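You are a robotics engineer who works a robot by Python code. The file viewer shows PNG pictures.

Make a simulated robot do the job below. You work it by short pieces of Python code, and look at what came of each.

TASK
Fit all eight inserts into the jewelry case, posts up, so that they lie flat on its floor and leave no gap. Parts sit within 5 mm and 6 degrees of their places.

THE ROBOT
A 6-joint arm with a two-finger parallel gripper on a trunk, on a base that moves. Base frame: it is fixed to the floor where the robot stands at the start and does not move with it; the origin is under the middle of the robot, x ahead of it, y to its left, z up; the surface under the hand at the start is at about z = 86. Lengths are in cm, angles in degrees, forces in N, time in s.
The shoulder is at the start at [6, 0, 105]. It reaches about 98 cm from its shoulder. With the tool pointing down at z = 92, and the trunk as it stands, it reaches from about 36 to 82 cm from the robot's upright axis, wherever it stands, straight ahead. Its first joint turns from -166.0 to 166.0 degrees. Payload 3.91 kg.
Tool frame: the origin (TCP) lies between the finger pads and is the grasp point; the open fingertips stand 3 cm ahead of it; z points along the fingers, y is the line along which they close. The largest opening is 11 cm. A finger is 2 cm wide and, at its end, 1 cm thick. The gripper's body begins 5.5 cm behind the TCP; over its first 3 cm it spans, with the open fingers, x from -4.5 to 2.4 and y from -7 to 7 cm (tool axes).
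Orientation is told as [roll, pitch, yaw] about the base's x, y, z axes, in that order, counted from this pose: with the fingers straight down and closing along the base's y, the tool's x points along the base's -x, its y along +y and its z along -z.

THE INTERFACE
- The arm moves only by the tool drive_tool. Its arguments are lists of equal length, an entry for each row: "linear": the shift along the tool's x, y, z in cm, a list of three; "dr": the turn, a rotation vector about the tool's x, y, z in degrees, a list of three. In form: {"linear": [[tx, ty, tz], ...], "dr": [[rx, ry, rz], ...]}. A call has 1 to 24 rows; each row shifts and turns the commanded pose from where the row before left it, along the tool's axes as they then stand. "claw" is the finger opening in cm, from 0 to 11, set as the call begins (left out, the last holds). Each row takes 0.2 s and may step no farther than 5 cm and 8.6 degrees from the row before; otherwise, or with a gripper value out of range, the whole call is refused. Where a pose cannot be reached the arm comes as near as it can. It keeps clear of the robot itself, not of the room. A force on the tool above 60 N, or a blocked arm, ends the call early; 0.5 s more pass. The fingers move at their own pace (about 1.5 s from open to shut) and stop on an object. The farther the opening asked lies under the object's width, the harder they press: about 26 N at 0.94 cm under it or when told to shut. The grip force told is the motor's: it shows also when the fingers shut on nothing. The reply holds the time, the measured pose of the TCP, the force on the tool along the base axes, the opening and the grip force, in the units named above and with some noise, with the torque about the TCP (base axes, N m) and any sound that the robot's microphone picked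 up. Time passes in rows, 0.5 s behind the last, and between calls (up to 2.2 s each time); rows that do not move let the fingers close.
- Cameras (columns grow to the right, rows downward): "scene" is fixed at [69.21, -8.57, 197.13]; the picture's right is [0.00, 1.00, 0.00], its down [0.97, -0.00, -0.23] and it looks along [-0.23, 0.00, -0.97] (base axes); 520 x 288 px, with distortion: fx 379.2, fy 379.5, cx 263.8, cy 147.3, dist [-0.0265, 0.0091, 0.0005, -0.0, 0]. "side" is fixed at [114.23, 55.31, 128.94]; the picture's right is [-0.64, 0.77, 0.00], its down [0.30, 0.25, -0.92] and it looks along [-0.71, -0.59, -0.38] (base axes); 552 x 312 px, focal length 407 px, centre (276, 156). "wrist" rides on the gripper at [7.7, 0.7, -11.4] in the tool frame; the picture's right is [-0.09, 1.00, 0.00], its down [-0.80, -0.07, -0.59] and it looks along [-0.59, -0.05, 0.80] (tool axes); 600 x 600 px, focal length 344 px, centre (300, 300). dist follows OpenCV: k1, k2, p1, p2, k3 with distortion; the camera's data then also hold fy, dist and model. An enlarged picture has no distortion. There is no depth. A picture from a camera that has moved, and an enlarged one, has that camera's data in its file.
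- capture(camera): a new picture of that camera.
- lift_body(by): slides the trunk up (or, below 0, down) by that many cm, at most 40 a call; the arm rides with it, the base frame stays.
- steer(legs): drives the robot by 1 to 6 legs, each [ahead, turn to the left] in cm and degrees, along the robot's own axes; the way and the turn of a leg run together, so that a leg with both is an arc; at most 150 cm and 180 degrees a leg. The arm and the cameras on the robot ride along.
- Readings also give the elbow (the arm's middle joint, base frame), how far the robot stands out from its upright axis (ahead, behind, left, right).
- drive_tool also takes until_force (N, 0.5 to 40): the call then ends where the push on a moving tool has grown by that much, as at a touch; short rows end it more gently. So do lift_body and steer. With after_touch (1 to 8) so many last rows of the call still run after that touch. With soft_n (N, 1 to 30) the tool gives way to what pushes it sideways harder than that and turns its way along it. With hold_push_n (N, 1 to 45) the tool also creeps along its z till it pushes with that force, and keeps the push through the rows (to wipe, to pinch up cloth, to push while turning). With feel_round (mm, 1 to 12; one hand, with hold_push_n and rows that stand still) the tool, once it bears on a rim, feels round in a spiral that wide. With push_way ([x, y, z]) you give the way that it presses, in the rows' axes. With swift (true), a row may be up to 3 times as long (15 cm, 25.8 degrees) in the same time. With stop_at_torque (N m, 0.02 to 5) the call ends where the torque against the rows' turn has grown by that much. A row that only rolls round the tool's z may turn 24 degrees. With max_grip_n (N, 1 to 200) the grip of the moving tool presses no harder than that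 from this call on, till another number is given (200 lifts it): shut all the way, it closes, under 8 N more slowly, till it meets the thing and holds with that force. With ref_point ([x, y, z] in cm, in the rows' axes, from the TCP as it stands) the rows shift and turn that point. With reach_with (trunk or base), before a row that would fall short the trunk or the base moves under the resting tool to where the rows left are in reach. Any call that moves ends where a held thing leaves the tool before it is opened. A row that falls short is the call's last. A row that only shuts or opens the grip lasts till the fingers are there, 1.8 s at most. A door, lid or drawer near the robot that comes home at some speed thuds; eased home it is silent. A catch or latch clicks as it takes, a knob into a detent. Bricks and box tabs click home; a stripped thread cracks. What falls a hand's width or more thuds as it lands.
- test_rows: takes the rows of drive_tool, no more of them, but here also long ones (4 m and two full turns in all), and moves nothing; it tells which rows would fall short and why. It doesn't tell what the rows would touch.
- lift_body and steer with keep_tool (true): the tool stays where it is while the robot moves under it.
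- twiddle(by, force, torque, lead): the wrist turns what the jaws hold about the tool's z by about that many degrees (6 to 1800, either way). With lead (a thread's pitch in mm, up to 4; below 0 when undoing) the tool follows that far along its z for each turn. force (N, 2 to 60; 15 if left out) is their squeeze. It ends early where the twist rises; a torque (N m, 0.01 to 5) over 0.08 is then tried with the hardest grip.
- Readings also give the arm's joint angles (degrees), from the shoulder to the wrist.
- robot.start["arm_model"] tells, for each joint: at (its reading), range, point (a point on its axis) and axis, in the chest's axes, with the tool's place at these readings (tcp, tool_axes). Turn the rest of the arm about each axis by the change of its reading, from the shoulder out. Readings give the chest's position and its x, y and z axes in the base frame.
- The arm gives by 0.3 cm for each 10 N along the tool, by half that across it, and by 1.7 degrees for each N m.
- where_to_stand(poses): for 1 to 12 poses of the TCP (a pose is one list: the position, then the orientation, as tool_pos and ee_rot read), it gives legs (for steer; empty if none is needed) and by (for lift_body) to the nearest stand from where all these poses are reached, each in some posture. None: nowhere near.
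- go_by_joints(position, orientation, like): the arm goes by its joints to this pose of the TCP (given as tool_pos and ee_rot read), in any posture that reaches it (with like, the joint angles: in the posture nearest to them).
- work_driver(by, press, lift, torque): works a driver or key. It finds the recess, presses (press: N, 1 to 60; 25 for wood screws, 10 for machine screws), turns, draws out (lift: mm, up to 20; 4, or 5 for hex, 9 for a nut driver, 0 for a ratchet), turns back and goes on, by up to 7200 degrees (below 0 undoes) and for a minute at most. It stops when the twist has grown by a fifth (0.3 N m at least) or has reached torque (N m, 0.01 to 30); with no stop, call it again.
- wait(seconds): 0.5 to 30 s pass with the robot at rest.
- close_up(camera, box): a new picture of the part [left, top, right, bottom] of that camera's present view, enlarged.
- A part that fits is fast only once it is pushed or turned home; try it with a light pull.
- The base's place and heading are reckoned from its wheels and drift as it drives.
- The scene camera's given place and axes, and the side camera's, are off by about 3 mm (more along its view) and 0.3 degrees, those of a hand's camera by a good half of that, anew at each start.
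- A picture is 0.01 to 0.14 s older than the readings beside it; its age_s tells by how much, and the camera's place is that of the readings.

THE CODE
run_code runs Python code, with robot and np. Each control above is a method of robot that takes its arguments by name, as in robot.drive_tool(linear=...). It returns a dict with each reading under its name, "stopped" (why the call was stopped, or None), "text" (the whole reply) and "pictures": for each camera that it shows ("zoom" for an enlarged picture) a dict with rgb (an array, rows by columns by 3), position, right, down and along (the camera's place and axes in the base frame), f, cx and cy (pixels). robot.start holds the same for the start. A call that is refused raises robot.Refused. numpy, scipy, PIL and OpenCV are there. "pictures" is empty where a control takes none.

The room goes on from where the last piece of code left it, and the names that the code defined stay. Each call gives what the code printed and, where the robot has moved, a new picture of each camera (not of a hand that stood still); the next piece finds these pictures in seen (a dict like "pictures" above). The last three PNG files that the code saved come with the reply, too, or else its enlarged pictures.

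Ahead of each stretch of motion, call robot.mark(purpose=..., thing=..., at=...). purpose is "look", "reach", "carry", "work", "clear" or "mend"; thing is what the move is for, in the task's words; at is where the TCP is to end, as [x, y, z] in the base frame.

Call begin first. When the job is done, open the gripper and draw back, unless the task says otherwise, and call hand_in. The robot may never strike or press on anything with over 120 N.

Request:
begin()

```text
The code runs in /workdir/runs/start0.
time_s: 0.0
tool_pos: [28.45, -32.24, 113.69]
ee_rot: [0.0, -0.1, 0.1]
ft_force: [-0.2, 0.8, -0.8]
moment: [0.0, 0.03, 0.0]
gripper_width: 11.0
grip_force: 0.0
joint angles: [55.2, -0.2, 0.0, 113.0, 0.0, 67.2, -55.2]
elbow: [7.91, -3.23, 145.24]
trunk travel left (down, up): [-47.5, 13.5]
robot x, y, heading: [0.2, 0.08, 0.1]
stands out: [33.8, 26.0, 26.3, 39.2]
chest position: [-0.01, -0.0, 104.97]
chest axes: [[1.0, 0.0001, 0.0], [-0.0001, 1.0, 0.0], [0.0, 0.0, 1.0]]
at 0 s; pictures: scene, wrist, side
```

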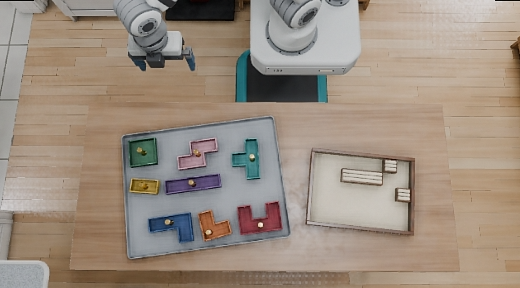

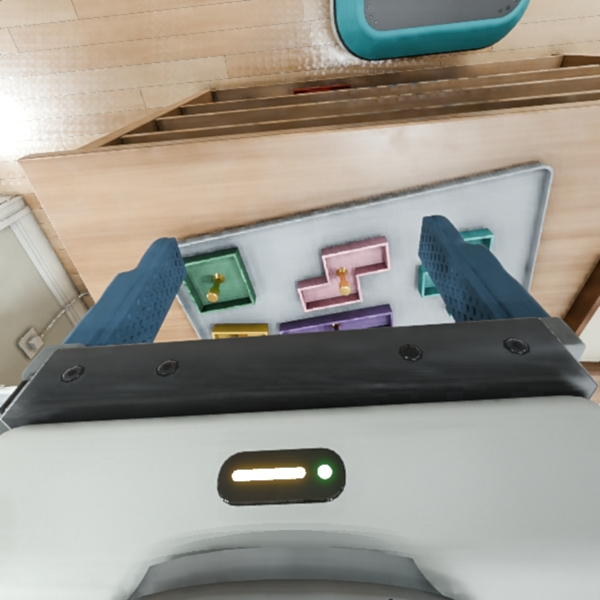

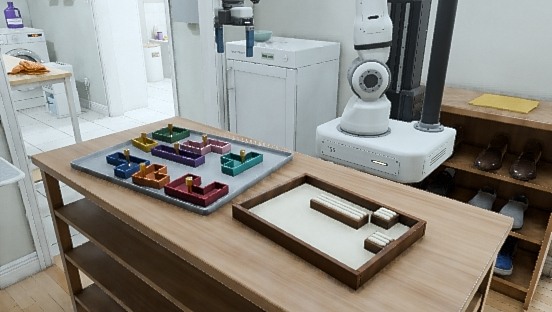

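```python
from PIL import Image
import pickle
print(robot.start.keys())
print(robot.start['arm_model'])
for k,p in robot.start['pictures'].items():
    print(k,{a:(b if a!='rgb' else b.shape) for a,b in p.items()})
Z={}
def zoom(name,cam,box):
    r=robot.close_up(camera=cam,box=box)
    p=r['pictures']['zoom']; Z[name]=p
    Image.fromarray(p['rgb']).save(name+'.png')
    print(name,{a:(b if a!='rgb' else b.shape) for a,b in p.items()})
    return p
zoom('tray','scene',[115,105,300,265])
zoom('case','scene',[295,135,425,245])
zoom('scase','side',[220,160,440,300])
```

```text
dict_keys(['stopped', 'text', 'time_s', 'tool_pos', 'ee_rot', 'ft_force', 'moment', 'gripper_width', 'grip_force', 'joint angles', 'elbow', 'trunk travel left (down, up)', 'robot x, y, heading', 'stands out', 'chest position', 'chest axes', 'pictures', 'arm_model'])
{'at': [55.18, -0.18, 0.0, 113.0, 0.0, 67.18, -55.18], 'range': [[-164.0, 164.0], [-84.0, 118.0], [0.0, 0.0], [2.0, 147.0], [-164.0, 164.0], [-115.0, 115.0], [-172.0, 172.0]], 'point': [[6.0, 0.0, -15.98], [6.0, 0.0, 0.02], [5.98, 0.03, 12.02], [8.09, -3.0, 40.03], [15.16, -13.16, 38.92], [28.4, -32.2, 29.16], [28.4, -32.2, 22.16]], 'axis': [[0.0, 0.0, -1.0], [0.8209, 0.571, 0.0], [0.0, 0.0, 0.0], [0.8209, 0.571, 0.0], [0.5263, -0.7567, -0.3879], [0.8209, 0.571, 0.0], [-0.0001, 0.0001, -1.0]], 'slides': [False, False, False, False, False, False, False], 'tcp': [28.4, -32.2, 8.66], 'tool_axes': [[-1.0, -0.0001, 0.0001], [-0.0001, 1.0, 0.0001], [-0.0001, 0.0001, -1.0]]}
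scene {'position': array([ 69.21,  -8.57, 197.13]), 'right': array([1.e-04, 1.e+00, 0.e+00]), 'down': array([ 9.730e-01, -1.000e-04, -2.306e-01]), 'along': array([-0.2306,  0.    , -0.973 ]), 'f': 379.2, 'cx': 263.8, 'cy': 147.3, 'fy': 379.5, 'dist': array([-0.0265,  0.0091,  0.0005, -0.    ,  0.    ]), 'model': 'radial', 'age_s': 0.013, 'rgb': (288, 520, 3)}
wrist {'position': array([ 20.71, -31.65, 125.07]), 'right': array([0.0883, 0.9961, 0.0013]), 'down': array([ 0.8021, -0.0718,  0.593 ]), 'along': array([ 0.5907, -0.0513, -0.8053]), 'f': 343.8, 'cx': 300.0, 'cy': 300.0, 'age_s': 0.028, 'rgb': (600, 600, 3)}
side {'position': array([114.23,  55.31, 128.94]), 'right': array([-0.6396,  0.7687,  0.    ]), 'down': array([ 0.2955,  0.2459, -0.9232]), 'along': array([-0.7096, -0.5905, -0.3844]), 'f': 407.4, 'cx': 276.0, 'cy': 156.0, 'age_s': 0.048, 'rgb': (312, 552, 3)}
tray {'position': array([ 69.21,  -8.57, 197.13]), 'right': array([1.e-04, 1.e+00, 0.e+00]), 'down': array([ 9.730e-01, -1.000e-04, -2.306e-01]), 'along': array([-0.2306,  0.    , -0.973 ]), 'f': 681.5, 'cx': 361.8, 'cy': 76.2, 'age_s': 0.013, 'rgb': (289, 520, 3)}
case {'position': array([ 69.21,  -8.57, 197.13]), 'right': array([1.e-04, 1.e+00, 0.e+00]), 'down': array([ 9.730e-01, -1.000e-04, -2.306e-01]), 'along': array([-0.2306,  0.    , -0.973 ]), 'f': 990.9, 'cx': 7.3, 'cy': 32.3, 'age_s': 0.013, 'rgb': (289, 520, 3)}
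scase {'position': array([114.23,  55.31, 128.94]), 'right': array([-0.6396,  0.7687,  0.    ]), 'down': array([ 0.2955,  0.2459, -0.9232]), 'along': array([-0.7096, -0.5905, -0.3844]), 'f': 907.9, 'cx': 155.7, 'cy': -8.9, 'age_s': 0.048, 'rgb': (312, 552, 3)}
at 0 s; pictures: tray.png, case.png, scase.png
```

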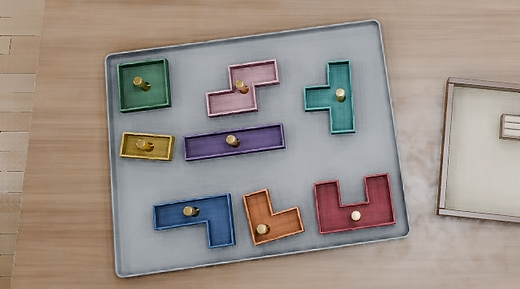

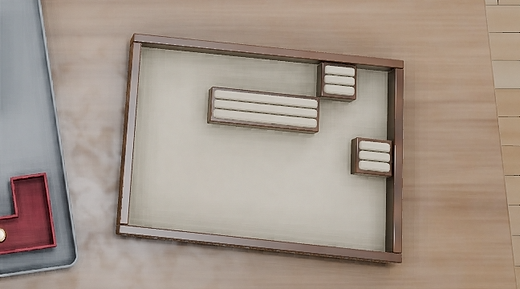

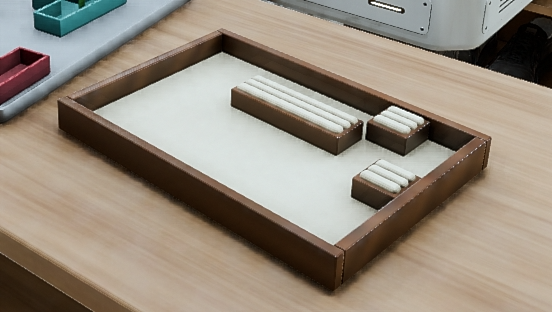

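```python
def zoom(name,cam,box,up=2,save=True):
    r=robot.close_up(camera=cam,box=box)
    p=r['pictures']['zoom']; Z[name]=p
    im=Image.fromarray(p['rgb'])
    if save: im.resize((im.width*up,im.height*up),Image.BICUBIC).save(name+'.png')
    print(name,p['f'],p['cx'],p['cy'],p['rgb'].shape)
    return p
zoom('t1','scene',[120,130,230,200])
zoom('t2','scene',[140,190,250,252])
zoom('t3','scene',[200,130,300,245])
```

```text
t1 1560.0 626.3 71.5 (289, 520, 3)
t2 1756.8 579.8 -197.7 (289, 520, 3)
t3 951.7 294.6 43.3 (289, 520, 3)
at 0 s; pictures: t1.png, t2.png, t3.png
```

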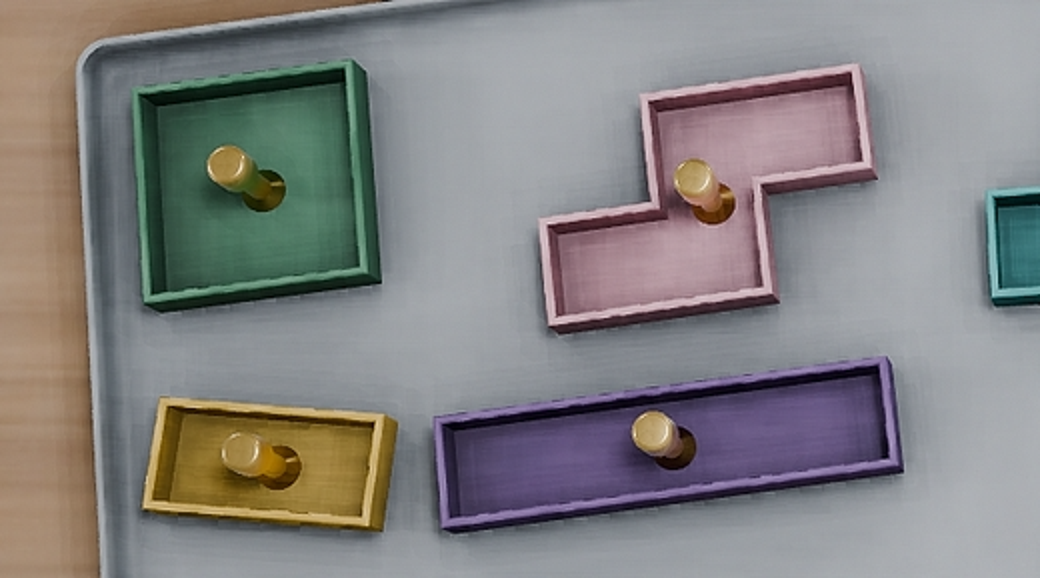

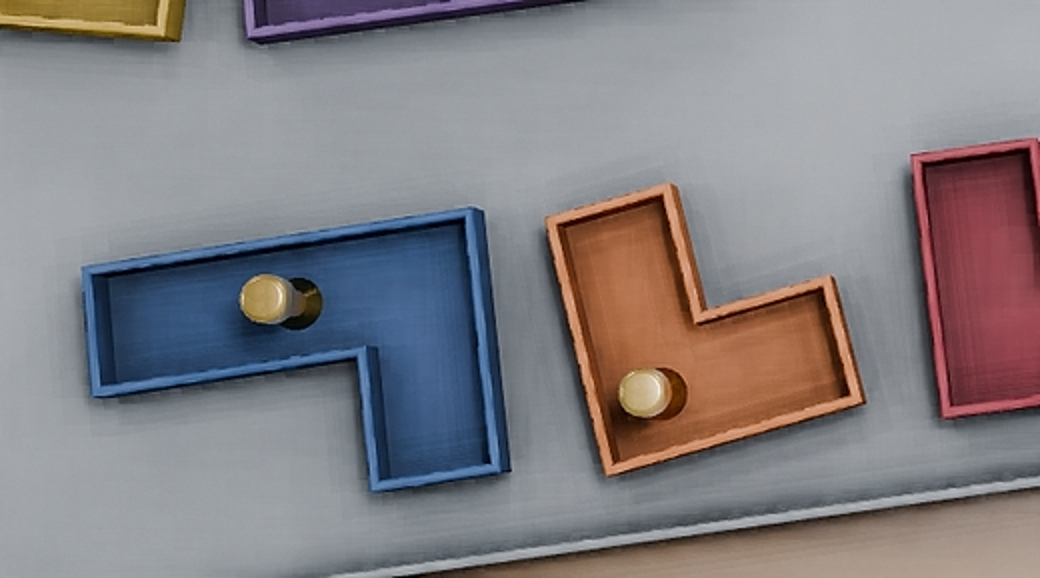

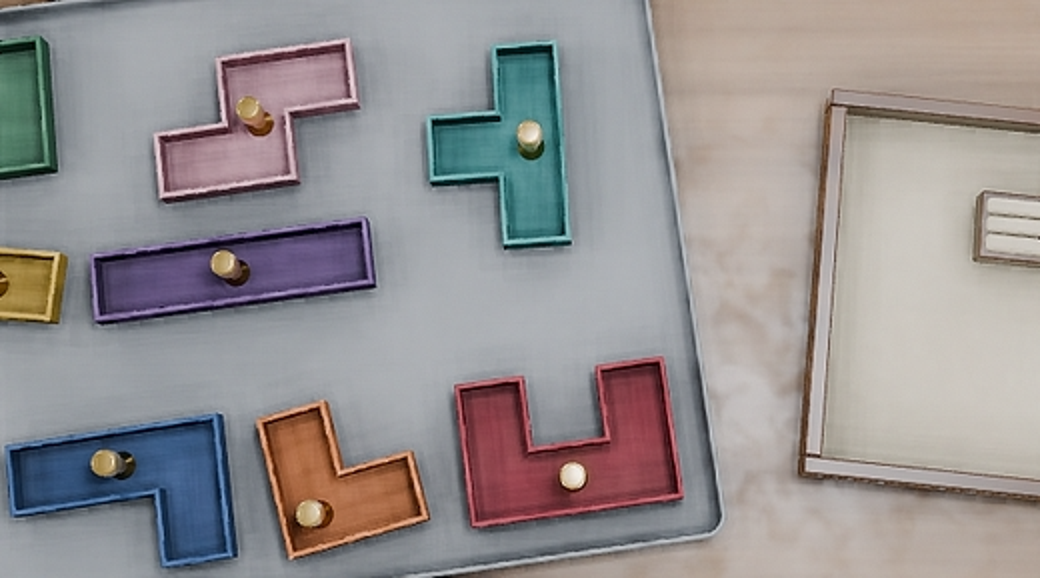

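```python
zoom('s1','side',[95,118,215,185])
zoom('s2','side',[150,125,280,215])
zoom('c1','scene',[300,142,420,240])
```

```text
s1 1873.9 832.6 176.7 (312, 552, 3)
s2 1412.2 487.5 107.5 (312, 552, 3)
c1 1112.5 -23.5 15.7 (289, 520, 3)
at 0 s; pictures: s1.png, s2.png, c1.png
```

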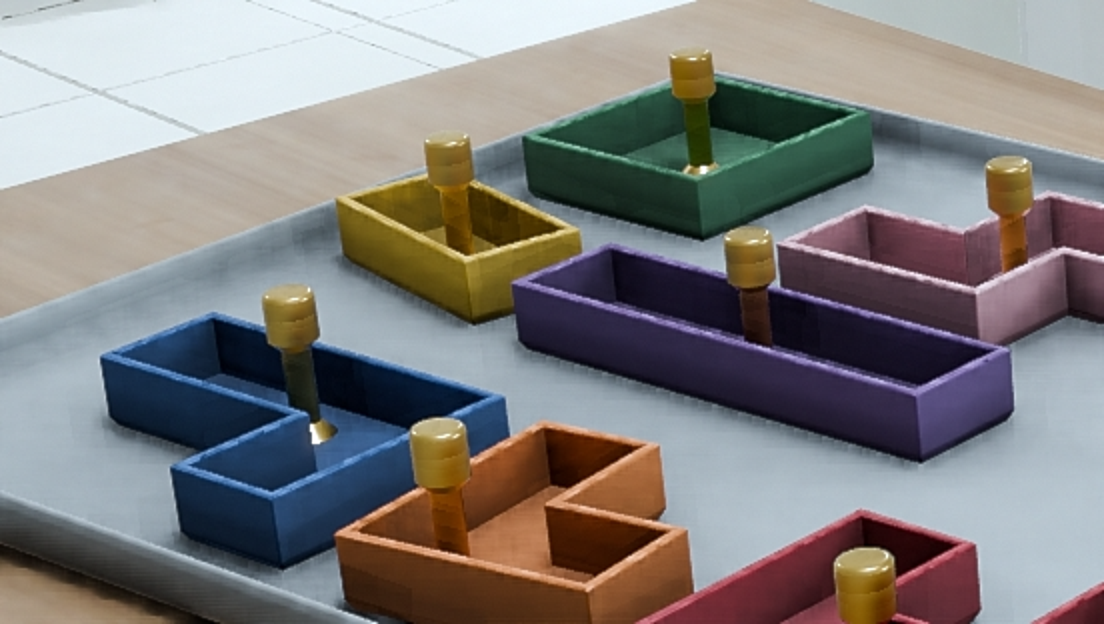

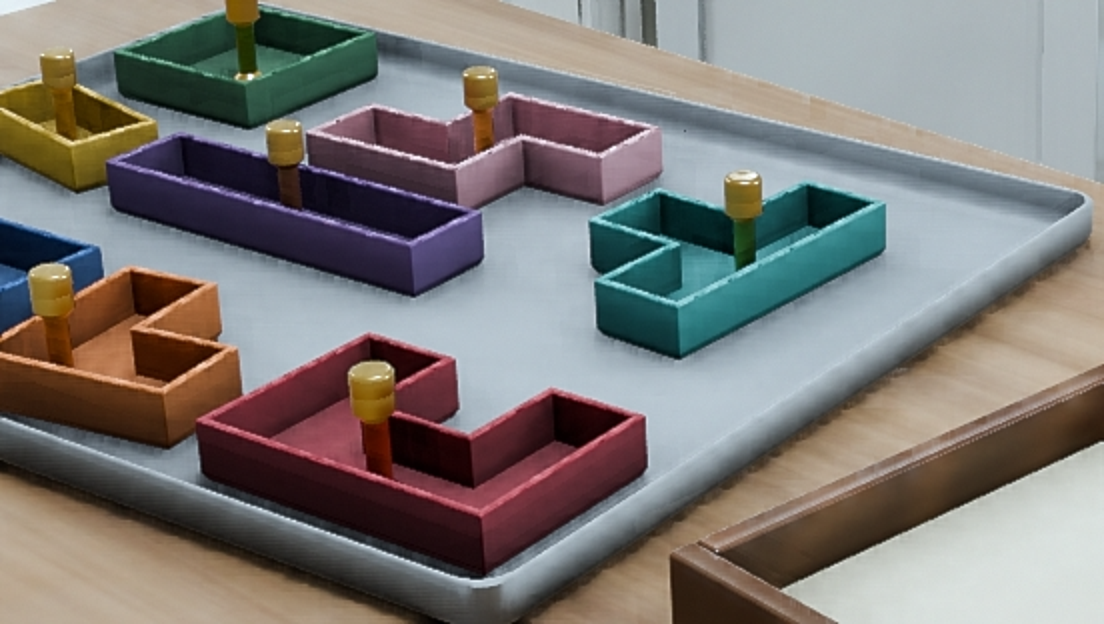

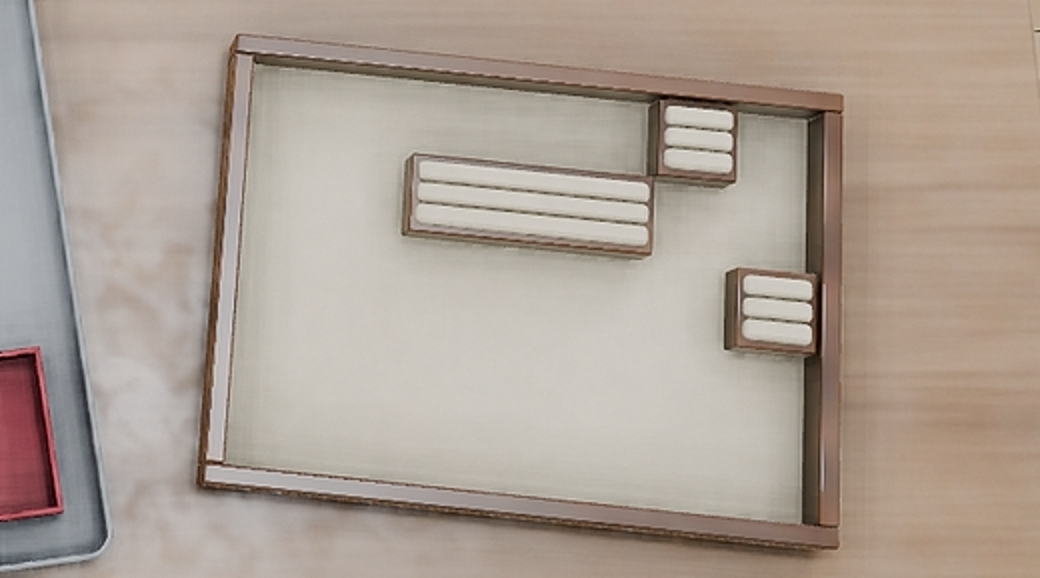

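```python
shapes={'green':[(0,0),(0,1),(1,0),(1,1)],'pink':[(0,1),(0,2),(1,0),(1,1)],'teal':[(0,1),(1,0),(1,1),(2,1)],
'yellow':[(0,0),(0,1)],'purple':[(0,0),(0,1),(0,2),(0,3)],'blue':[(0,0),(0,1),(0,2),(1,2)],'orange':[(0,0),(1,0),(1,1)],'red':[(0,0),(0,2),(1,0),(1,1),(1,2)]}
blocked={(1,2),(1,3),(1,4),(0,5),(2,6)}
def rot(c,k):
    for _ in range(k): c=[(-b,a) for a,b in c]   # +90 about z (row=x, col=y)
    return c
def norm(c):
    m=min(c); return tuple(sorted((a-m[0],b-m[1]) for a,b in c))
ors={n:{} for n in shapes}
for n,c in shapes.items():
    for k in range(4): ors[n].setdefault(norm(rot(c,k)),[]).append(k)
sols=[]
def rec(free,left,cur):
    if not free: sols.append(dict(cur)); return
    f=min(free)
    for n in left:
        for o,ks in ors[n].items():
            cs={(f[0]+a,f[1]+b) for a,b in o}
            if cs<=free:
                cur[n]=(sorted(cs),ks); rec(free-cs,[m for m in left if m!=n],cur); del cur[n]
rec({(r,c) for r in range(5) for c in range(7)}-blocked,list(shapes),{})
print(len(sols))
let={'green':'G','pink':'S','teal':'T','yellow':'Y','purple':'I','blue':'B','orange':'O','red':'U'}
for s in sols:
    g=[['#']*7 for _ in range(5)]
    for n,(cs,ks) in s.items():
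        for a,b in cs: g[a][b]=let[n]
    print('\n'.join(''.join(r) for r in g),{n:v[1] for n,v in s.items()},'\n')
def ray(p,u,v):
    d=p['along']+p['right']*(u-p['cx'])/p['f']+p['down']*(v-p['cy'])/p['f']; return d/np.linalg.norm(d)
def onz(p,u,v,z):
    d=ray(p,u,v); return p['position']+d*(z-p['position'][2])/d[2]
def tri(obs):
    A=np.zeros((3,3));b=np.zeros(3)
    for p,u,v in obs:
        d=ray(p,u,v);M=np.eye(3)-np.outer(d,d);A+=M;b+=M@p['position']
    X=np.linalg.solve(A,b)
    return X,[np.linalg.norm(np.cross(X-p['position'],ray(p,u,v))) for p,u,v in obs]
def proj(p,X):
    X=np.asarray(X,float)-p['position']; z=X@p['along']
    return np.stack([p['cx']+p['f']*(X@p['right'])/z,p['cy']+p['f']*(X@p['down'])/z],-1)
for n,a,b in [('green top',('t1',229,166),('s1',691,54)),('yellow top',('t1',242,454),('s1',447,137)),('purple top',('t1',653,432),('s1',749,234)),('pink top',('t1',693,177),('s1',1009,163)),('blue top',('t2',263,299),('s1',288,293)),('orange top',('t2',642,393),('s1',438,427)),('red top',('t3',573,476),('s2',371,370)),('teal top',('t3',529,134),('s2',742,177)),
 ('purple corner',('t1',899,462),('s1',919,393)),('green corner',('t1',369,274),('s1',700,180)),('red corner',('t3',682,497),('s2',484,515)),('case corner',('c1',840,546),('scase',333*2,261*2))]:
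    print(n,*[np.round(x,2) for x in tri([(Z[a[0]],a[1]/2,a[2]/2),(Z[b[0]],b[1]/2,b[2]/2)])])
```

```text
1
TIIII#O
TT###OO
TSSBBB#
SSGGUBU
YYGGUUU {'teal': [2], 'purple': [0, 2], 'orange': [1], 'pink': [0, 2], 'blue': [0], 'green': [0, 1, 2, 3], 'red': [0], 'yellow': [0, 2]} 

green top [ 44.7  -44.28  90.78] [0.15 0.15]
yellow top [ 54.79 -43.    90.9 ] [0.2 0.2]
purple top [ 54.08 -29.01  90.91] [0.15 0.15]
pink top [ 45.14 -28.05  90.82] [0.11 0.11]
blue top [ 65.05 -35.08  90.91] [0.2 0.2]
orange top [ 67.78 -23.73  91.01] [0.18 0.18]
red top [65.82 -9.38 91.02] [0.13 0.13]
teal top [ 46.74 -11.94  90.9 ] [0.09 0.09]
purple corner [ 54.82 -20.87  88.45] [0.11 0.11]
green corner [ 48.05 -39.81  88.36] [0.19 0.19]
red corner [66.86 -3.29 88.51] [0.18 0.18]
case corner [68.78 33.21 89.04] [0.24 0.24]
at 0 s; pictures: none, as the robot has not moved
```

```python
import cv2
def mosaic(cam,box,k=6.0):
    W,H={'scene':(520,288),'side':(552,312),'wrist':(600,600)}[cam]
    base=robot.start['pictures'][cam]
    w,h=W/k,H/k
    nx=int(np.ceil((box[2]-box[0]-w)/(w*0.9)))+1; ny=int(np.ceil((box[3]-box[1]-h)/(h*0.9)))+1
    xs=np.linspace(box[0],box[2]-w,max(nx,1)); ys=np.linspace(box[1],box[3]-h,max(ny,1))
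    F=base['f']*k; cx=(base['cx']-box[0])*k; cy=(base['cy']-box[1])*k
    OW,OH=int((box[2]-box[0])*k),int((box[3]-box[1])*k)
    acc=np.zeros((OH,OW,3),np.float32); wt=np.zeros((OH,OW),np.float32)
    for y in ys:
        for x in xs:
            p=robot.close_up(camera=cam,box=[float(x),float(y),float(x+w),float(y+h)])['pictures']['zoom']
            s=F/p['f']
            # continuous coords: pixel i covers [i,i+1]
            M=np.array([[s,0,cx-s*p['cx']+0.5*s-0.5],[0,s,cy-s*p['cy']+0.5*s-0.5]])
            hh,ww=p['rgb'].shape[:2]
            wy=np.minimum(np.arange(hh),np.arange(hh)[::-1])+0.01; wx=np.minimum(np.arange(ww),np.arange(ww)[::-1])+0.01
            m=(np.minimum(wy,20)[:,None]*np.minimum(wx,20)[None]).astype(np.float32)
            m=cv2.warpAffine(m,M,(OW,OH))
            acc+=cv2.warpAffine(p['rgb'].astype(np.float32),M,(OW,OH),flags=cv2.INTER_CUBIC,borderMode=cv2.BORDER_REPLICATE)*m[...,None]; wt+=m
    q={a:p[a] for a in ('position','right','down','along')}
    q.update(f=F,cx=cx,cy=cy,rgb=np.clip(acc/np.maximum(wt,1e-6)[...,None],0,255).astype(np.uint8),cam=cam)
    return q
M0={}
M0['sc_tray']=mosaic('scene',[118,125,295,252])
M0['sc_case']=mosaic('scene',[298,140,424,243])
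M0['sd_tray']=mosaic('side',[95,115,275,212])
M0['sd_case']=mosaic('side',[225,165,433,297])
for k in M0: Image.fromarray(M0[k]['rgb']).save(k+'.png')
pickle.dump(M0,open('M0.pkl','wb'))
```

```text
at 0 s; pictures: sc_case.png, sd_tray.png, sd_case.png
```

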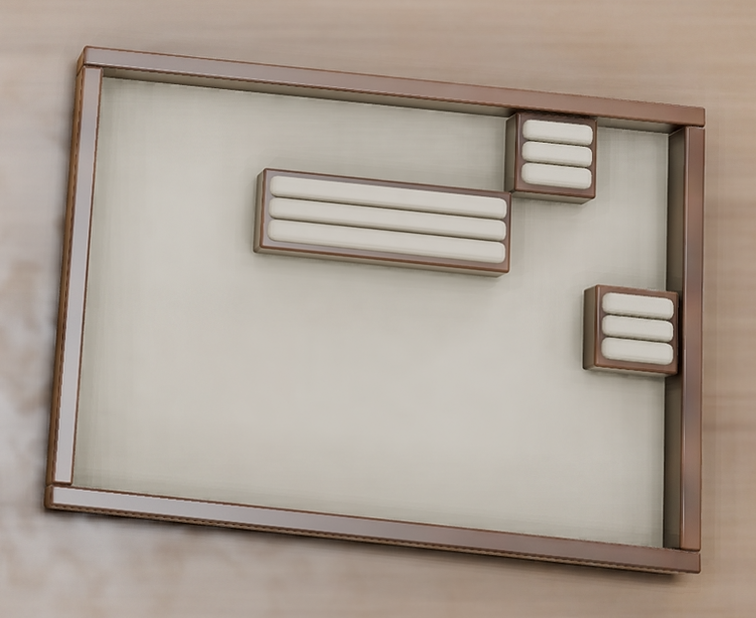

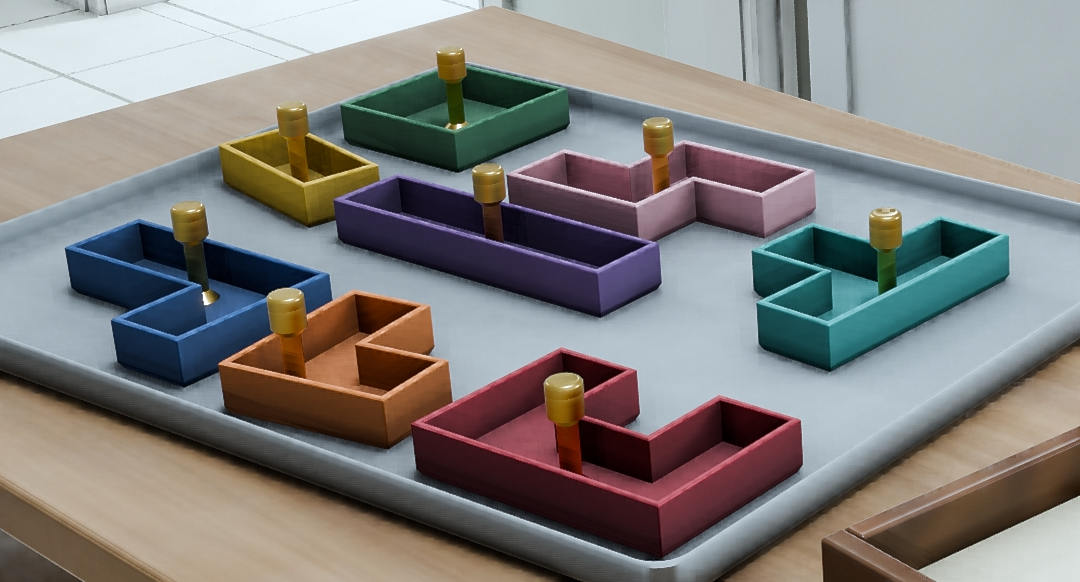

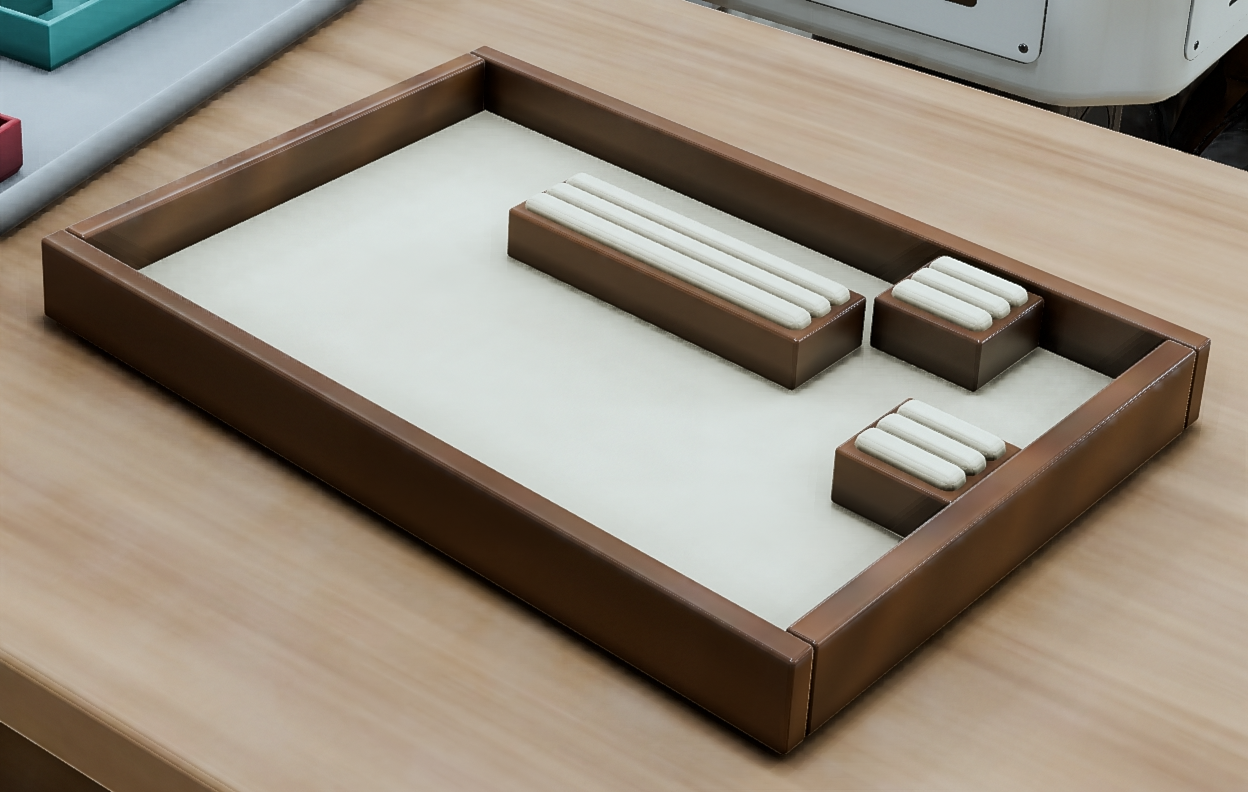

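View /workdir/runs/start0/sc_tray.png

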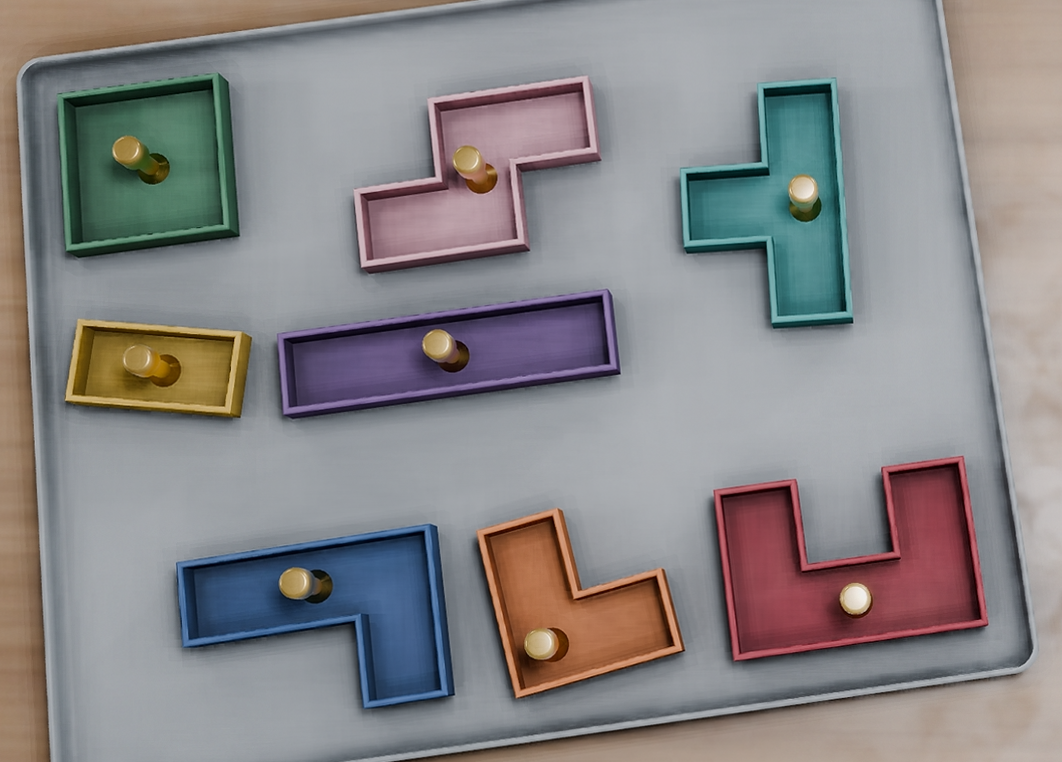

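```python
src=r'''
import numpy as np, cv2
from scipy.spatial.transform import Rotation as Rot
from scipy.optimize import least_squares
from scipy.ndimage import map_coordinates, gaussian_filter
from PIL import Image
# outlines in cell units, relative to the post; counter-clockwise in (x,y)
OUT={'green':[(-1,-1),(1,-1),(1,1),(-1,1)],
'yellow':[(-.5,-1),(.5,-1),(.5,1),(-.5,1)],
'purple':[(-.5,-2),(.5,-2),(.5,2),(-.5,2)],
'pink':[(-1,-.5),(0,-.5),(0,-1.5),(1,-1.5),(1,.5),(0,.5),(0,1.5),(-1,1.5)],
'teal':[(-1.5,-.5),(-.5,-.5),(-.5,-1.5),(.5,-1.5),(.5,-.5),(1.5,-.5),(1.5,.5),(-1.5,.5)],
'blue':[(-.5,-1.5),(.5,-1.5),(.5,.5),(1.5,.5),(1.5,1.5),(-.5,1.5)],
'orange':[(-1.5,-.5),(.5,-.5),(.5,1.5),(-.5,1.5),(-.5,.5),(-1.5,.5)],
'red':[(-1.5,-1.5),(.5,-1.5),(.5,1.5),(-1.5,1.5),(-1.5,.5),(-.5,.5),(-.5,-.5),(-1.5,-.5)]}
NAMES=list(OUT)
def inward(poly):
    p=np.array(poly,float); d=np.roll(p,-1,0)-p; d/=np.linalg.norm(d,axis=1)[:,None]
    n=np.stack([-d[:,1],d[:,0]],1); return n+np.roll(n,1,0)
INW={n:inward(OUT[n]) for n in OUT}
def Rz(a):
    a=np.radians(a);c,s=np.cos(a),np.sin(a);return np.array([[c,-s,0],[s,c,0],[0,0,1.]])
def RV(v): return Rot.from_rotvec(np.radians(v)).as_matrix()
def pose(S,n):
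    if n=='case': return Rz(S['case.a']),np.array([S['case.x'],S['case.y'],S['zc']])
    R=Rz(S[n+'.a'])
    if n+'.rx' in S: R=RV([S[n+'.rx'],S[n+'.ry'],0])@R
    z=S[n+'.z'] if n+'.z' in S else (S['zc'] if S.get(n+'.in',0) else S['zt'])
    return R,np.array([S[n+'.x'],S[n+'.y'],z])
def L3(p,z): return np.c_[p,np.full(len(p),z)]
BLK=[(1,2,2,5),(0,1,5,6),(2,3,6,7)]
def rect(x0,x1,y0,y1): return np.array([(x0,y0),(x1,y0),(x1,y1),(x0,y1)],float)
def loops(S,n):
    "list of (tag, lower loop, upper loop) prisms in the local frame"
    P=S['P']
    if n=='case':
        a,b=2.5*P+S['m'],3.5*P+S['m']; t=S['tw']
        o=[('cin',rect(-a,a,-b,b),0,S['hc']),('cout',rect(-a-t,a+t,-b-t,b+t),-S['cb'],S['hc'])]
        for r0,r1,c0,c1 in BLK:
            g=S['gb']; o.append(('blk',rect((r0-2.5)*P+g,(r1-2.5)*P-g,(c0-3.5)*P+g,(c1-3.5)*P-g),0,S['hb']))
        return o
    p=np.array(OUT[n])*P
    return [('out',p+INW[n]*S['g'],0,S['H']),('in',p+INW[n]*(S['g']+S['t']),S['fl'],S['H'])]
def segs(S,n,C):
    "all edges (A,B arrays) in the base frame, with tags"
    R,T=pose(S,n); A=[];B=[];tags=[]
    for tag,p,z0,z1 in loops(S,n):
        q=np.roll(p,-1,0)
        A+=[L3(p,z1),L3(p,z0),L3(p,z0)];B+=[L3(q,z1),L3(q,z0),L3(p,z1)]
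        tags+=[tag+'_top']*len(p)+[tag+'_bot']*len(p)+[tag+'_ver']*len(p)
    if n!='case':
        c=R.T@(C-T); an=np.arctan2(c[1],c[0]); r=S['kr']; dl=np.arccos(min(1,r/max(np.hypot(c[0],c[1]),1e-6)))
        for s in (-1,1):
            e=r*np.array([np.cos(an+s*dl),np.sin(an+s*dl)])
            A.append([[e[0],e[1],S['k0']+.2]]);B.append([[e[0],e[1],S['k1']-.25]]);tags.append('knob_side')
        th=an+np.pi+np.linspace(-1.2,1.2,7); e=(r-.06)*np.c_[np.cos(th),np.sin(th)]
        A.append(L3(e[:-1],S['k1']-.06));B.append(L3(e[1:],S['k1']-.06));tags+=['knob_top']*6
    return np.vstack(A)@R.T+T,np.vstack(B)@R.T+T,tags
def boxes(S,n):
    o=[]
    if n=='case':
        l=loops(S,n); i=l[0][1]; u=l[1][1]; z0,z1=-S['cb'],S['hc']
        o+=[((u[0,0],u[0,1],z0),(i[0,0],u[2,1],z1)),((i[2,0],u[0,1],z0),(u[2,0],u[2,1],z1)),((u[0,0],u[0,1],z0),(u[2,0],i[0,1],z1)),((u[0,0],i[2,1],z0),(u[2,0],u[2,1],z1)),((u[0,0],u[0,1],z0),(u[2,0],u[2,1],0))]
        for _,p,a,b in l[2:]:
            o.append(((p[0,0],p[0,1],0),(p[2,0],p[2,1],b)))
            o.append(((p[0,0]+.2,p[0,1]+.2,0),(p[2,0]-.2,p[2,1]-.2,b+.55)))
    else:
        (_,p,_,H),(_,q,_,_)=loops(S,n)
        for k in range(len(p)):
            j=(k+1)%len(p); v=np.array([p[k],p[j],q[k],q[j]]); o.append(((*v.min(0),0),(*v.max(0),H)))
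    return np.array(o,float)
def hidden(S,objs,C,X,own=None,tags=None):
    h=np.zeros(len(X),bool)
    for n in objs:
        R,T=pose(S,n); x=(X-T)@R; c=R.T@(C-T); d=c-x; d=np.where(abs(d)<1e-9,1e-9,d)
        for lo,hi in boxes(S,n):
            t0=(lo+.01-x)/d;t1=(hi-.01-x)/d
            a=np.minimum(t0,t1).max(1);b=np.maximum(t0,t1).min(1)
            h|=(b>np.maximum(a,0))&(a<1)
        if n!='case':
            for z in np.linspace(.4,S['k1'],14):
                t=(z-x[:,2])/d[:,2]; q=x[:,:2]+t[:,None]*d[:,:2]
                k=(t>0)&(np.hypot(*q.T)<S['kr']+.12)
                if n==own: k&=~np.array([s.startswith('knob') for s in tags])
                h|=k
    return h
def camof(S,p):
    "corrected camera: rotation (columns right, down, along) and place"
    c=p['cam']; R=np.stack([p['right'],p['down'],p['along']],1); U,_,V=np.linalg.svd(R); R=U@V
    C=p['position']+R@np.array([S.get(c+'.t%d'%i,0) for i in range(3)])
    R=R@RV([S.get(c+'.r%d'%i,0) for i in range(3)])
    v=p.get('id')
    if v and v+'.t0' in S:
        C=C+np.array([S[v+'.t%d'%i] for i in range(3)]); R=RV([S[v+'.r%d'%i] for i in range(3)])@R
    return R,C
def prj(p,RC,X):
    x=(np.asarray(X,float)-RC[1])@RC[0]; return np.stack([p['cx']+p['f']*x[...,0]/x[...,2],p['cy']+p['f']*x[...,1]/x[...,2]],-1)
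def backp(S,p,u,v,z):
    R,C=camof(S,p); d=R@np.array([(u-p['cx'])/p['f'],(v-p['cy'])/p['f'],1]); return C+d*(z-C[2])/d[2]
USE={'out_top':1,'out_bot':.5,'out_ver':1,'in_top':1,'knob_side':1,'knob_top':.5,'cin_top':.5,'cin_bot':1,'cout_top':.5,'blk_top':.5,'blk_bot':1,'blk_ver':1}
def SS(S,p):
    if 'ov' in p:
        S=dict(S)
        for n,src in p['ov'].items():
            for k in [k for k in S if k.startswith(n+'.')]: del S[k]
            for k in [k for k in S if k.startswith(src+'.')]: S[n+k[len(src):]]=S[k]
    return S
def samples(S,p,n,step=6,use=None):
    use=use or USE
    RC=camof(S,p); A,B,tags=segs(S,n,RC[1]); a,b=prj(p,RC,A),prj(p,RC,B); I=[];T=[]
    for i in range(len(A)):
        if tags[i] not in use: continue
        if min((A[i]-RC[1])@RC[0][:,2],(B[i]-RC[1])@RC[0][:,2])<2: continue
        L=np.linalg.norm(a[i]-b[i]); L3_=np.linalg.norm(A[i]-B[i])
        m=0 if tags[i].startswith('knob') else min(.3,.3/L3_)
        k=int(min(L*(1-2*m)/step,80))
        if k<1:
            if L<2: continue
            k=1
        I+=[i]*k;T+=list(m+(1-2*m)*(np.arange(k)+.5)/k)
    I=np.array(I,int);T=np.array(T)
    if not len(I): return I,T,np.zeros((0,2)),np.zeros((0,2)),[]
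    X=A[I]+(B[I]-A[I])*T[:,None]; tg=[tags[i] for i in I]
    uv=prj(p,RC,X); h,w=p['rgb'].shape[:2]
    ok=~hidden(S,p.get('occ',p['objs']),RC[1],X,n,tg)&(uv[:,0]>8)&(uv[:,0]<w-8)&(uv[:,1]>8)&(uv[:,1]<h-8)
    if 'mask' in p: ok&=~p['mask'][np.clip(uv[:,1].astype(int),0,h-1),np.clip(uv[:,0].astype(int),0,w-1)]
    d=(b-a)[I]; d/=np.linalg.norm(d,axis=1)[:,None]; N=np.c_[-d[:,1],d[:,0]]
    return I[ok],T[ok],uv[ok],N[ok],[t for t,o in zip(tg,ok) if o]
def measure(S,p,n,rng,use=None):
    use=use or USE
    if 'g' not in p: p['g']=gaussian_filter(np.sqrt(p['rgb'].astype(np.float32)+8)*16,(.6,.6,0))
    I,T,uv,N,tg=samples(S,p,n,p.get('step',6),use)
    if len(I)==0: return None
    s=np.arange(-rng-1,rng+1.01,.25); D=np.c_[N[:,1],-N[:,0]]; prof=0
    for o in (-2,-1,0,1,2):
        q=uv[:,None]+s[None,:,None]*N[:,None]+o*D[:,None]-.5
        prof=prof+np.stack([map_coordinates(p['g'][...,c],[q[...,1],q[...,0]],order=1,mode='nearest') for c in range(3)],-1)/5
    G=np.linalg.norm(prof[:,4:]-prof[:,:-4],axis=2); sm=s[2:-2]
    pk=np.zeros_like(G,bool); pk[:,1:-1]=(G[:,1:-1]>=G[:,:-2])&(G[:,1:-1]>G[:,2:])
    sc=G*pk*np.exp(-.5*(sm/(.7*rng))**2); j=np.clip(sc.argmax(1),1,len(sm)-2); r=np.arange(len(j))
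    g0,g1,g2=G[r,j-1],G[r,j],G[r,j+1]; off=sm[j]+.25*np.clip(.5*(g0-g2)/np.minimum(g0-2*g1+g2,-1e-6),-1,1)
    ok=(g1>5)&pk[r,j]
    w=np.array([use[t] for t in tg])*np.minimum(1,g1/20)
    return dict(p=p,n=n,I=I[ok],T=T[ok],uv=(uv+off[:,None]*N)[ok],N=N[ok],w=w[ok],tg=[t for t,o in zip(tg,ok) if o])
def res1(S,m):
    p=m['p'];S=SS(S,p);RC=camof(S,p);A,B,_=segs(S,m['n'],RC[1]);X=A[m['I']]+(B[m['I']]-A[m['I']])*m['T'][:,None]
    return ((prj(p,RC,X)-m['uv'])*m['N']).sum(1)
def solve(S,ms,free,prior,pw=3.):
    S=dict(S)
    def f(x):
        S.update(zip(free,x)); r=[]
        for m in ms:
            e=res1(S,m)/m['p'].get('sig',1.); r.append(np.sign(e)*np.sqrt(np.log1p(e*e))*m['w'])
        r.append(np.array([pw*(S[k]-v)/s for k,(v,s) in prior.items() if k in free]))
        return np.concatenate(r)
    o=least_squares(f,[S[k] for k in free],method='lm',x_scale=1.,max_nfev=12*(len(free)+1),diff_step=None); f(o.x)
    try: sd=np.sqrt(np.diag(np.linalg.inv(o.jac.T@o.jac)))*pw
    except Exception: sd=np.zeros(len(free))
    return S,dict(zip(free,sd))
def fit(S,views,free,prior={},rngs=(5,3,2),use=None,only=None):
    for r in rngs:
        ms=[measure(SS(S,p),p,n,r*p.get('sig',1.),use) for p in views for n in p['objs'] if only is None or n in only]; ms=[m for m in ms if m and len(m['I'])]
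        S,sd=solve(S,ms,free,prior)
    return S,sd,ms
def draw(S,p,fn,k=1,box=None,objs=None,use=None):
    S=SS(S,p)
    im=cv2.resize(p['rgb'],None,fx=k,fy=k,interpolation=cv2.INTER_CUBIC)
    for n in objs or p['objs']:
        I,T,uv,N,tg=samples(S,p,n,5/k,use)
        for u in uv: cv2.circle(im,(int((u[0]*k-.5)*16),int((u[1]*k-.5)*16)),12,(0,255,0) if n in('case','red','orange','pink','purple') else (255,0,0),-1,cv2.LINE_AA,4)
    if box: im=im[int(box[1]*k):int(box[3]*k),int(box[0]*k):int(box[2]*k)]
    Image.fromarray(im).save(fn)
'''
open('mdl.py','w').write(src); exec(src)
S=dict(P=4.1,g=.1,H=2.1,t=.25,fl=.3,zt=86.35,kr=.75,k0=3.1,k1=4.55,zc=86.7,m=.1,tw=1.,hc=2.2,cb=.7,gb=.1,hb=1.6)
clk={'green':[(58,94),(66,249),(229,230),(220,73)],'yellow':[(78,320),(65,401),(231,415),(243,331)],'purple':[(277,334),(283,414),(616,367),(609,289)],
'pink':[(428,98),(434,177),(354,189),(360,266),(524,245),(517,166),(598,153),(589,75)],
'teal':[(758,82),(762,163),(680,168),(683,246),(767,243),(771,323),(853,317),(836,78)],
'blue':[(177,562),(181,646),(355,622),(363,708),(447,696),(431,523)],'orange':[(477,531),(516,698),(682,651),(663,568),(576,591),(558,509)],
'red':[(714,490),(733,660),(988,625),(963,456),(882,467),(893,552),(807,564),(796,479)]}
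p=M0['sc_tray']
for n in NAMES:
    X=np.array([backp(S,p,u,v,88.45)[:2] for u,v in clk[n]])
    def f(x):
        return ((np.array(OUT[n])*x[3]+INW[n]*x[4])@Rz(x[2])[:2,:2].T+x[:2]-X).ravel()
    o=least_squares(f,[*X.mean(0),0,4,.1]); print(n,o.x.round(2),np.abs(o.fun).max().round(2))
    S[n+'.x'],S[n+'.y'],S[n+'.a']=o.x[:3]
p=M0['sc_case']
X=np.array([backp(S,p,u,v,89)[:2] for u,v in [(84,46),(51,505),(700,572),(705,108)]]); print(X, np.linalg.norm(X-np.roll(X,1,0),axis=1))
S['case.x'],S['case.y']=X.mean(0); d=X[2]-X[1]+X[3]-X[0]; S['case.a']=np.degrees(np.arctan2(-d[0],d[1])); print(S['case.a'])
for a,b in [((104,78),(486,110)),((669,133),(1130,385)),((597,286),(834,449)),((593,370),(950,497)),((507,276),(795,388)),((509,271),(797,341))]:
    print(tri([(M0['sc_case'],*a),(M0['sd_case'],*b)]))
```

```text
green [  44.81  -44.38    7.25 -665.93 -669.89] 0.05
yellow [ 5.491e+01 -4.311e+01 -4.340e+00  4.020e+00  2.000e-02] 0.04
purple [ 54.16 -29.12   7.91   4.06   0.11] 0.05
pink [ 4.531e+01 -2.808e+01  7.980e+00  4.020e+00  2.000e-02] 0.07
teal [ 46.72 -12.     3.88   4.03   0.06] 0.09
blue [ 6.518e+01 -3.519e+01  8.300e+00  4.030e+00  4.000e-02] 0.06
orange [ 6.792e+01 -2.384e+01  1.552e+01  4.030e+00  6.000e-02] 0.09
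red [ 6.589e+01 -9.480e+00  7.660e+00  4.010e+00  5.000e-02] 0.04
[[43.69513641  5.55311254]
 [65.67320995  3.36880014]
 [68.71771593 33.33467557]
 [46.78887058 35.59140151]] [30.19718522 22.08635183 30.1201379  22.04466081]
-5.840863097382087
(array([44.89807192,  6.70805906, 86.98745813]), [np.float64(0.0677097974044601), np.float64(0.0677097974044538)])
(array([47.98764247, 33.91647301, 87.47374487]), [np.float64(0.4519396307038794), np.float64(0.45193963070389054)])
(array([56.09971487, 29.03887339, 87.52895371]), [np.float64(1.3258574636047267), np.float64(1.3258574636047271)])
(array([58.43514108, 31.02674544, 87.17805287]), [np.float64(1.4223892841349712), np.float64(1.4223892841349761)])
(array([54.85149768, 25.78174408, 87.31257007]), [np.float64(0.16934181957532118), np.float64(0.1693418195753225)])
(array([54.73349949, 25.52469845, 88.80731916]), [np.float64(0.05087209483387992), np.float64(0.05087209483387923)])
at 0 s; pictures: none, as the robot has not moved
```

```python
X=np.array([backp(S,M0['sc_tray'],u,v,88.45)[:2] for u,v in clk['green']]); S['green.x'],S['green.y']=X.mean(0)
S.update(P=4.02,g=.05,zc=87.0,hc=2.0,cb=.9,hb=1.6,m=.05,tw=1.)
M0['sc_tray']['objs']=NAMES; M0['sd_tray']['objs']=NAMES; M0['sc_case']['objs']=['case']; M0['sd_case']['objs']=['case']
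prior={}
for c,st,sr in (('scene',.3,.3),('side',.3,.3),('wrist',.17,.17)):
    for i in range(3):
        S[c+'.t%d'%i]=0.;S[c+'.r%d'%i]=0.; prior[c+'.t%d'%i]=(0,st*(1.5 if i==2 else 1)); prior[c+'.r%d'%i]=(0,sr)
CK=lambda c:[c+'.%s%d'%(a,i) for a in 'tr' for i in range(3)]
PK=lambda n:[n+'.x',n+'.y',n+'.a']
allp=sum([PK(n) for n in NAMES+['case']],[])
import time;t0=time.time()
S,sd,ms=fit(S,[M0['sc_tray'],M0['sc_case']],allp,prior,(3,2))
S,sd,ms=fit(S,list(M0.values()),CK('side')+['H','zc','hc','hb'],prior,(12,8,5))
print(time.time()-t0)
for k in M0: draw(S,M0[k],k+'.png')
print({k:round(float(v),2) for k,v in S.items()})
```

```text
9.831502437591553
{'P': 4.02, 'g': 0.05, 'H': 2.08, 't': 0.25, 'fl': 0.3, 'zt': 86.35, 'kr': 0.75, 'k0': 3.1, 'k1': 4.55, 'zc': 86.88, 'm': 0.05, 'tw': 1.0, 'hc': 2.11, 'cb': 0.9, 'gb': 0.1, 'hb': 1.81, 'green.x': 44.81, 'green.y': -44.41, 'green.a': 7.88, 'yellow.x': 54.89, 'yellow.y': -43.13, 'yellow.a': -4.48, 'purple.x': 54.19, 'purple.y': -29.12, 'purple.a': 7.87, 'pink.x': 45.3, 'pink.y': -28.09, 'pink.a': 8.33, 'teal.x': 46.71, 'teal.y': -12.01, 'teal.a': 4.1, 'blue.x': 65.2, 'blue.y': -35.18, 'blue.a': 8.66, 'orange.x': 67.91, 'orange.y': -23.84, 'orange.a': 15.77, 'red.x': 65.89, 'red.y': -9.45, 'red.a': 7.8, 'case.x': 56.27, 'case.y': 19.42, 'case.a': -5.81, 'scene.t0': 0.0, 'scene.r0': 0.0, 'scene.t1': 0.0, 'scene.r1': 0.0, 'scene.t2': 0.0, 'scene.r2': 0.0, 'side.t0': -0.11, 'side.r0': 0.21, 'side.t1': 0.33, 'side.r1': -0.0, 'side.t2': -0.67, 'side.r2': -0.16, 'wrist.t0': 0.0, 'wrist.r0': 0.0, 'wrist.t1': 0.0, 'wrist.r1': 0.0, 'wrist.t2': 0.0, 'wrist.r2': 0.0}
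at 0 s; pictures: sc_case.png, sd_tray.png, sd_case.png
```

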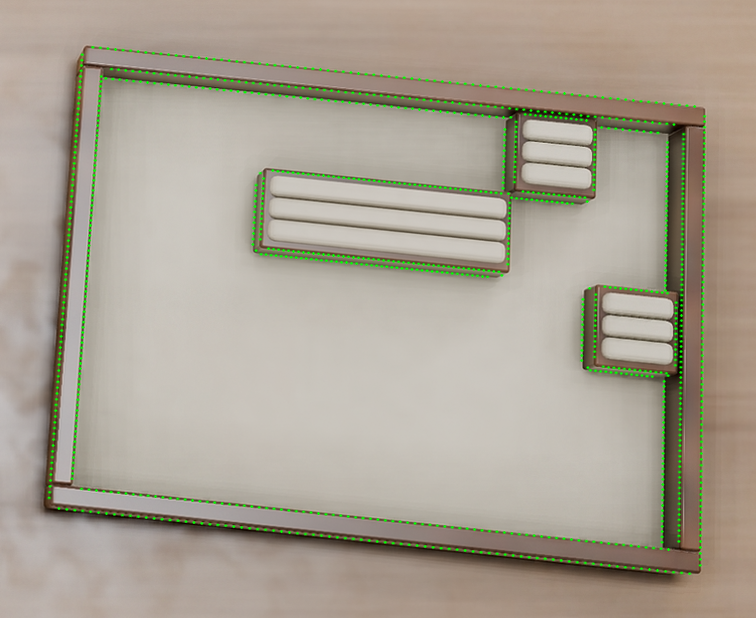

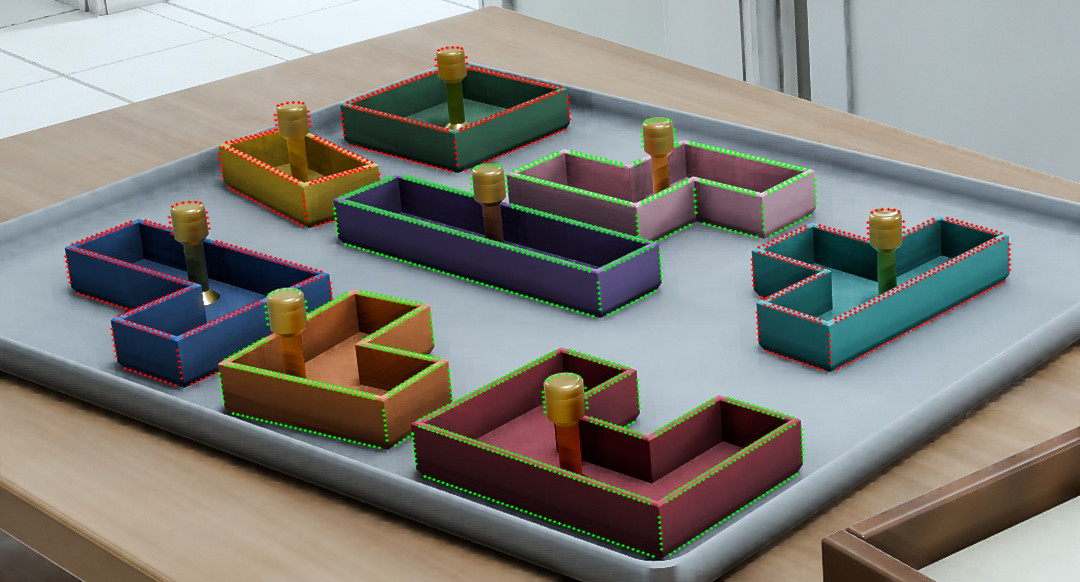

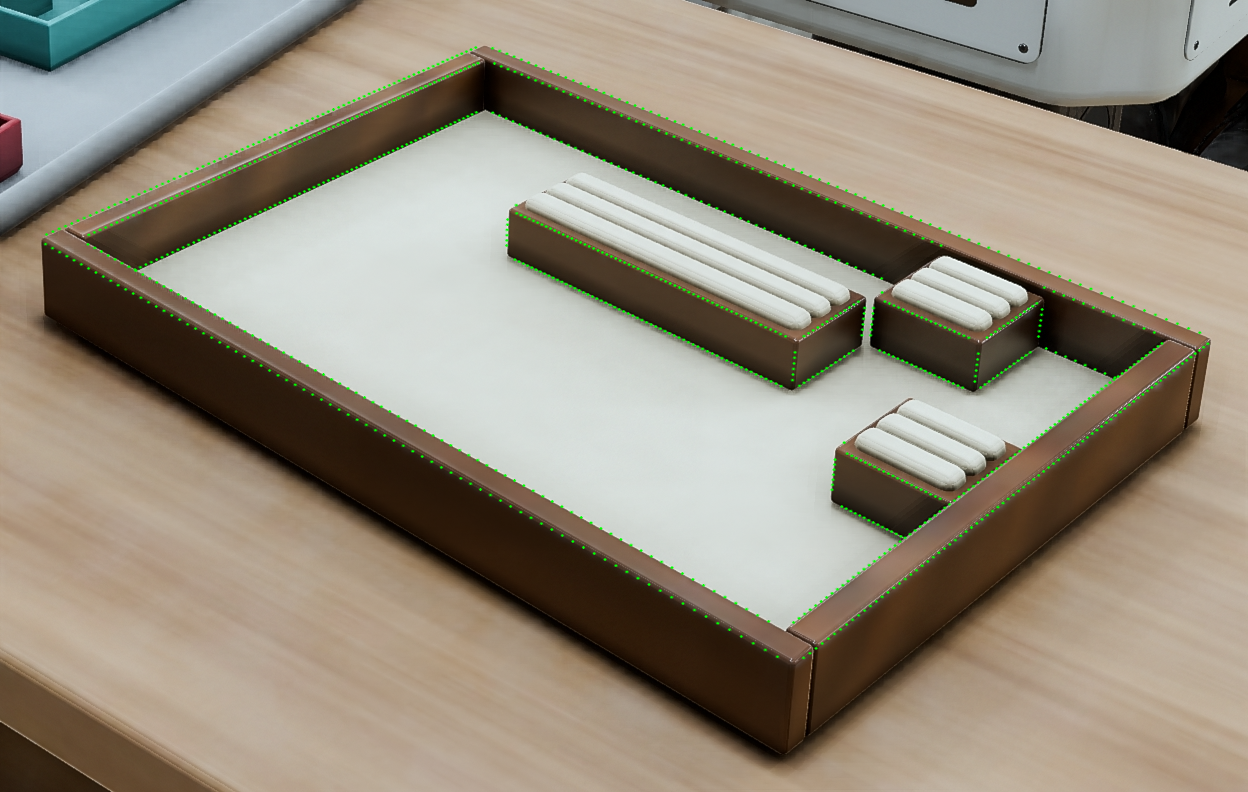

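```python
w0=mosaic('wrist',[40,150,560,370],2.0)
Image.fromarray(w0['rgb']).save('w0.png')
zoom('gs','scene',[115,25,202,75])
zoom('gd','side',[185,0,290,62])
```

```text
gs 2161.5 863.4 701.3 (289, 520, 3)
gd 2050.0 469.7 785.0 (312, 552, 3)
at 0 s; pictures: w0.png, gs.png, gd.png
```

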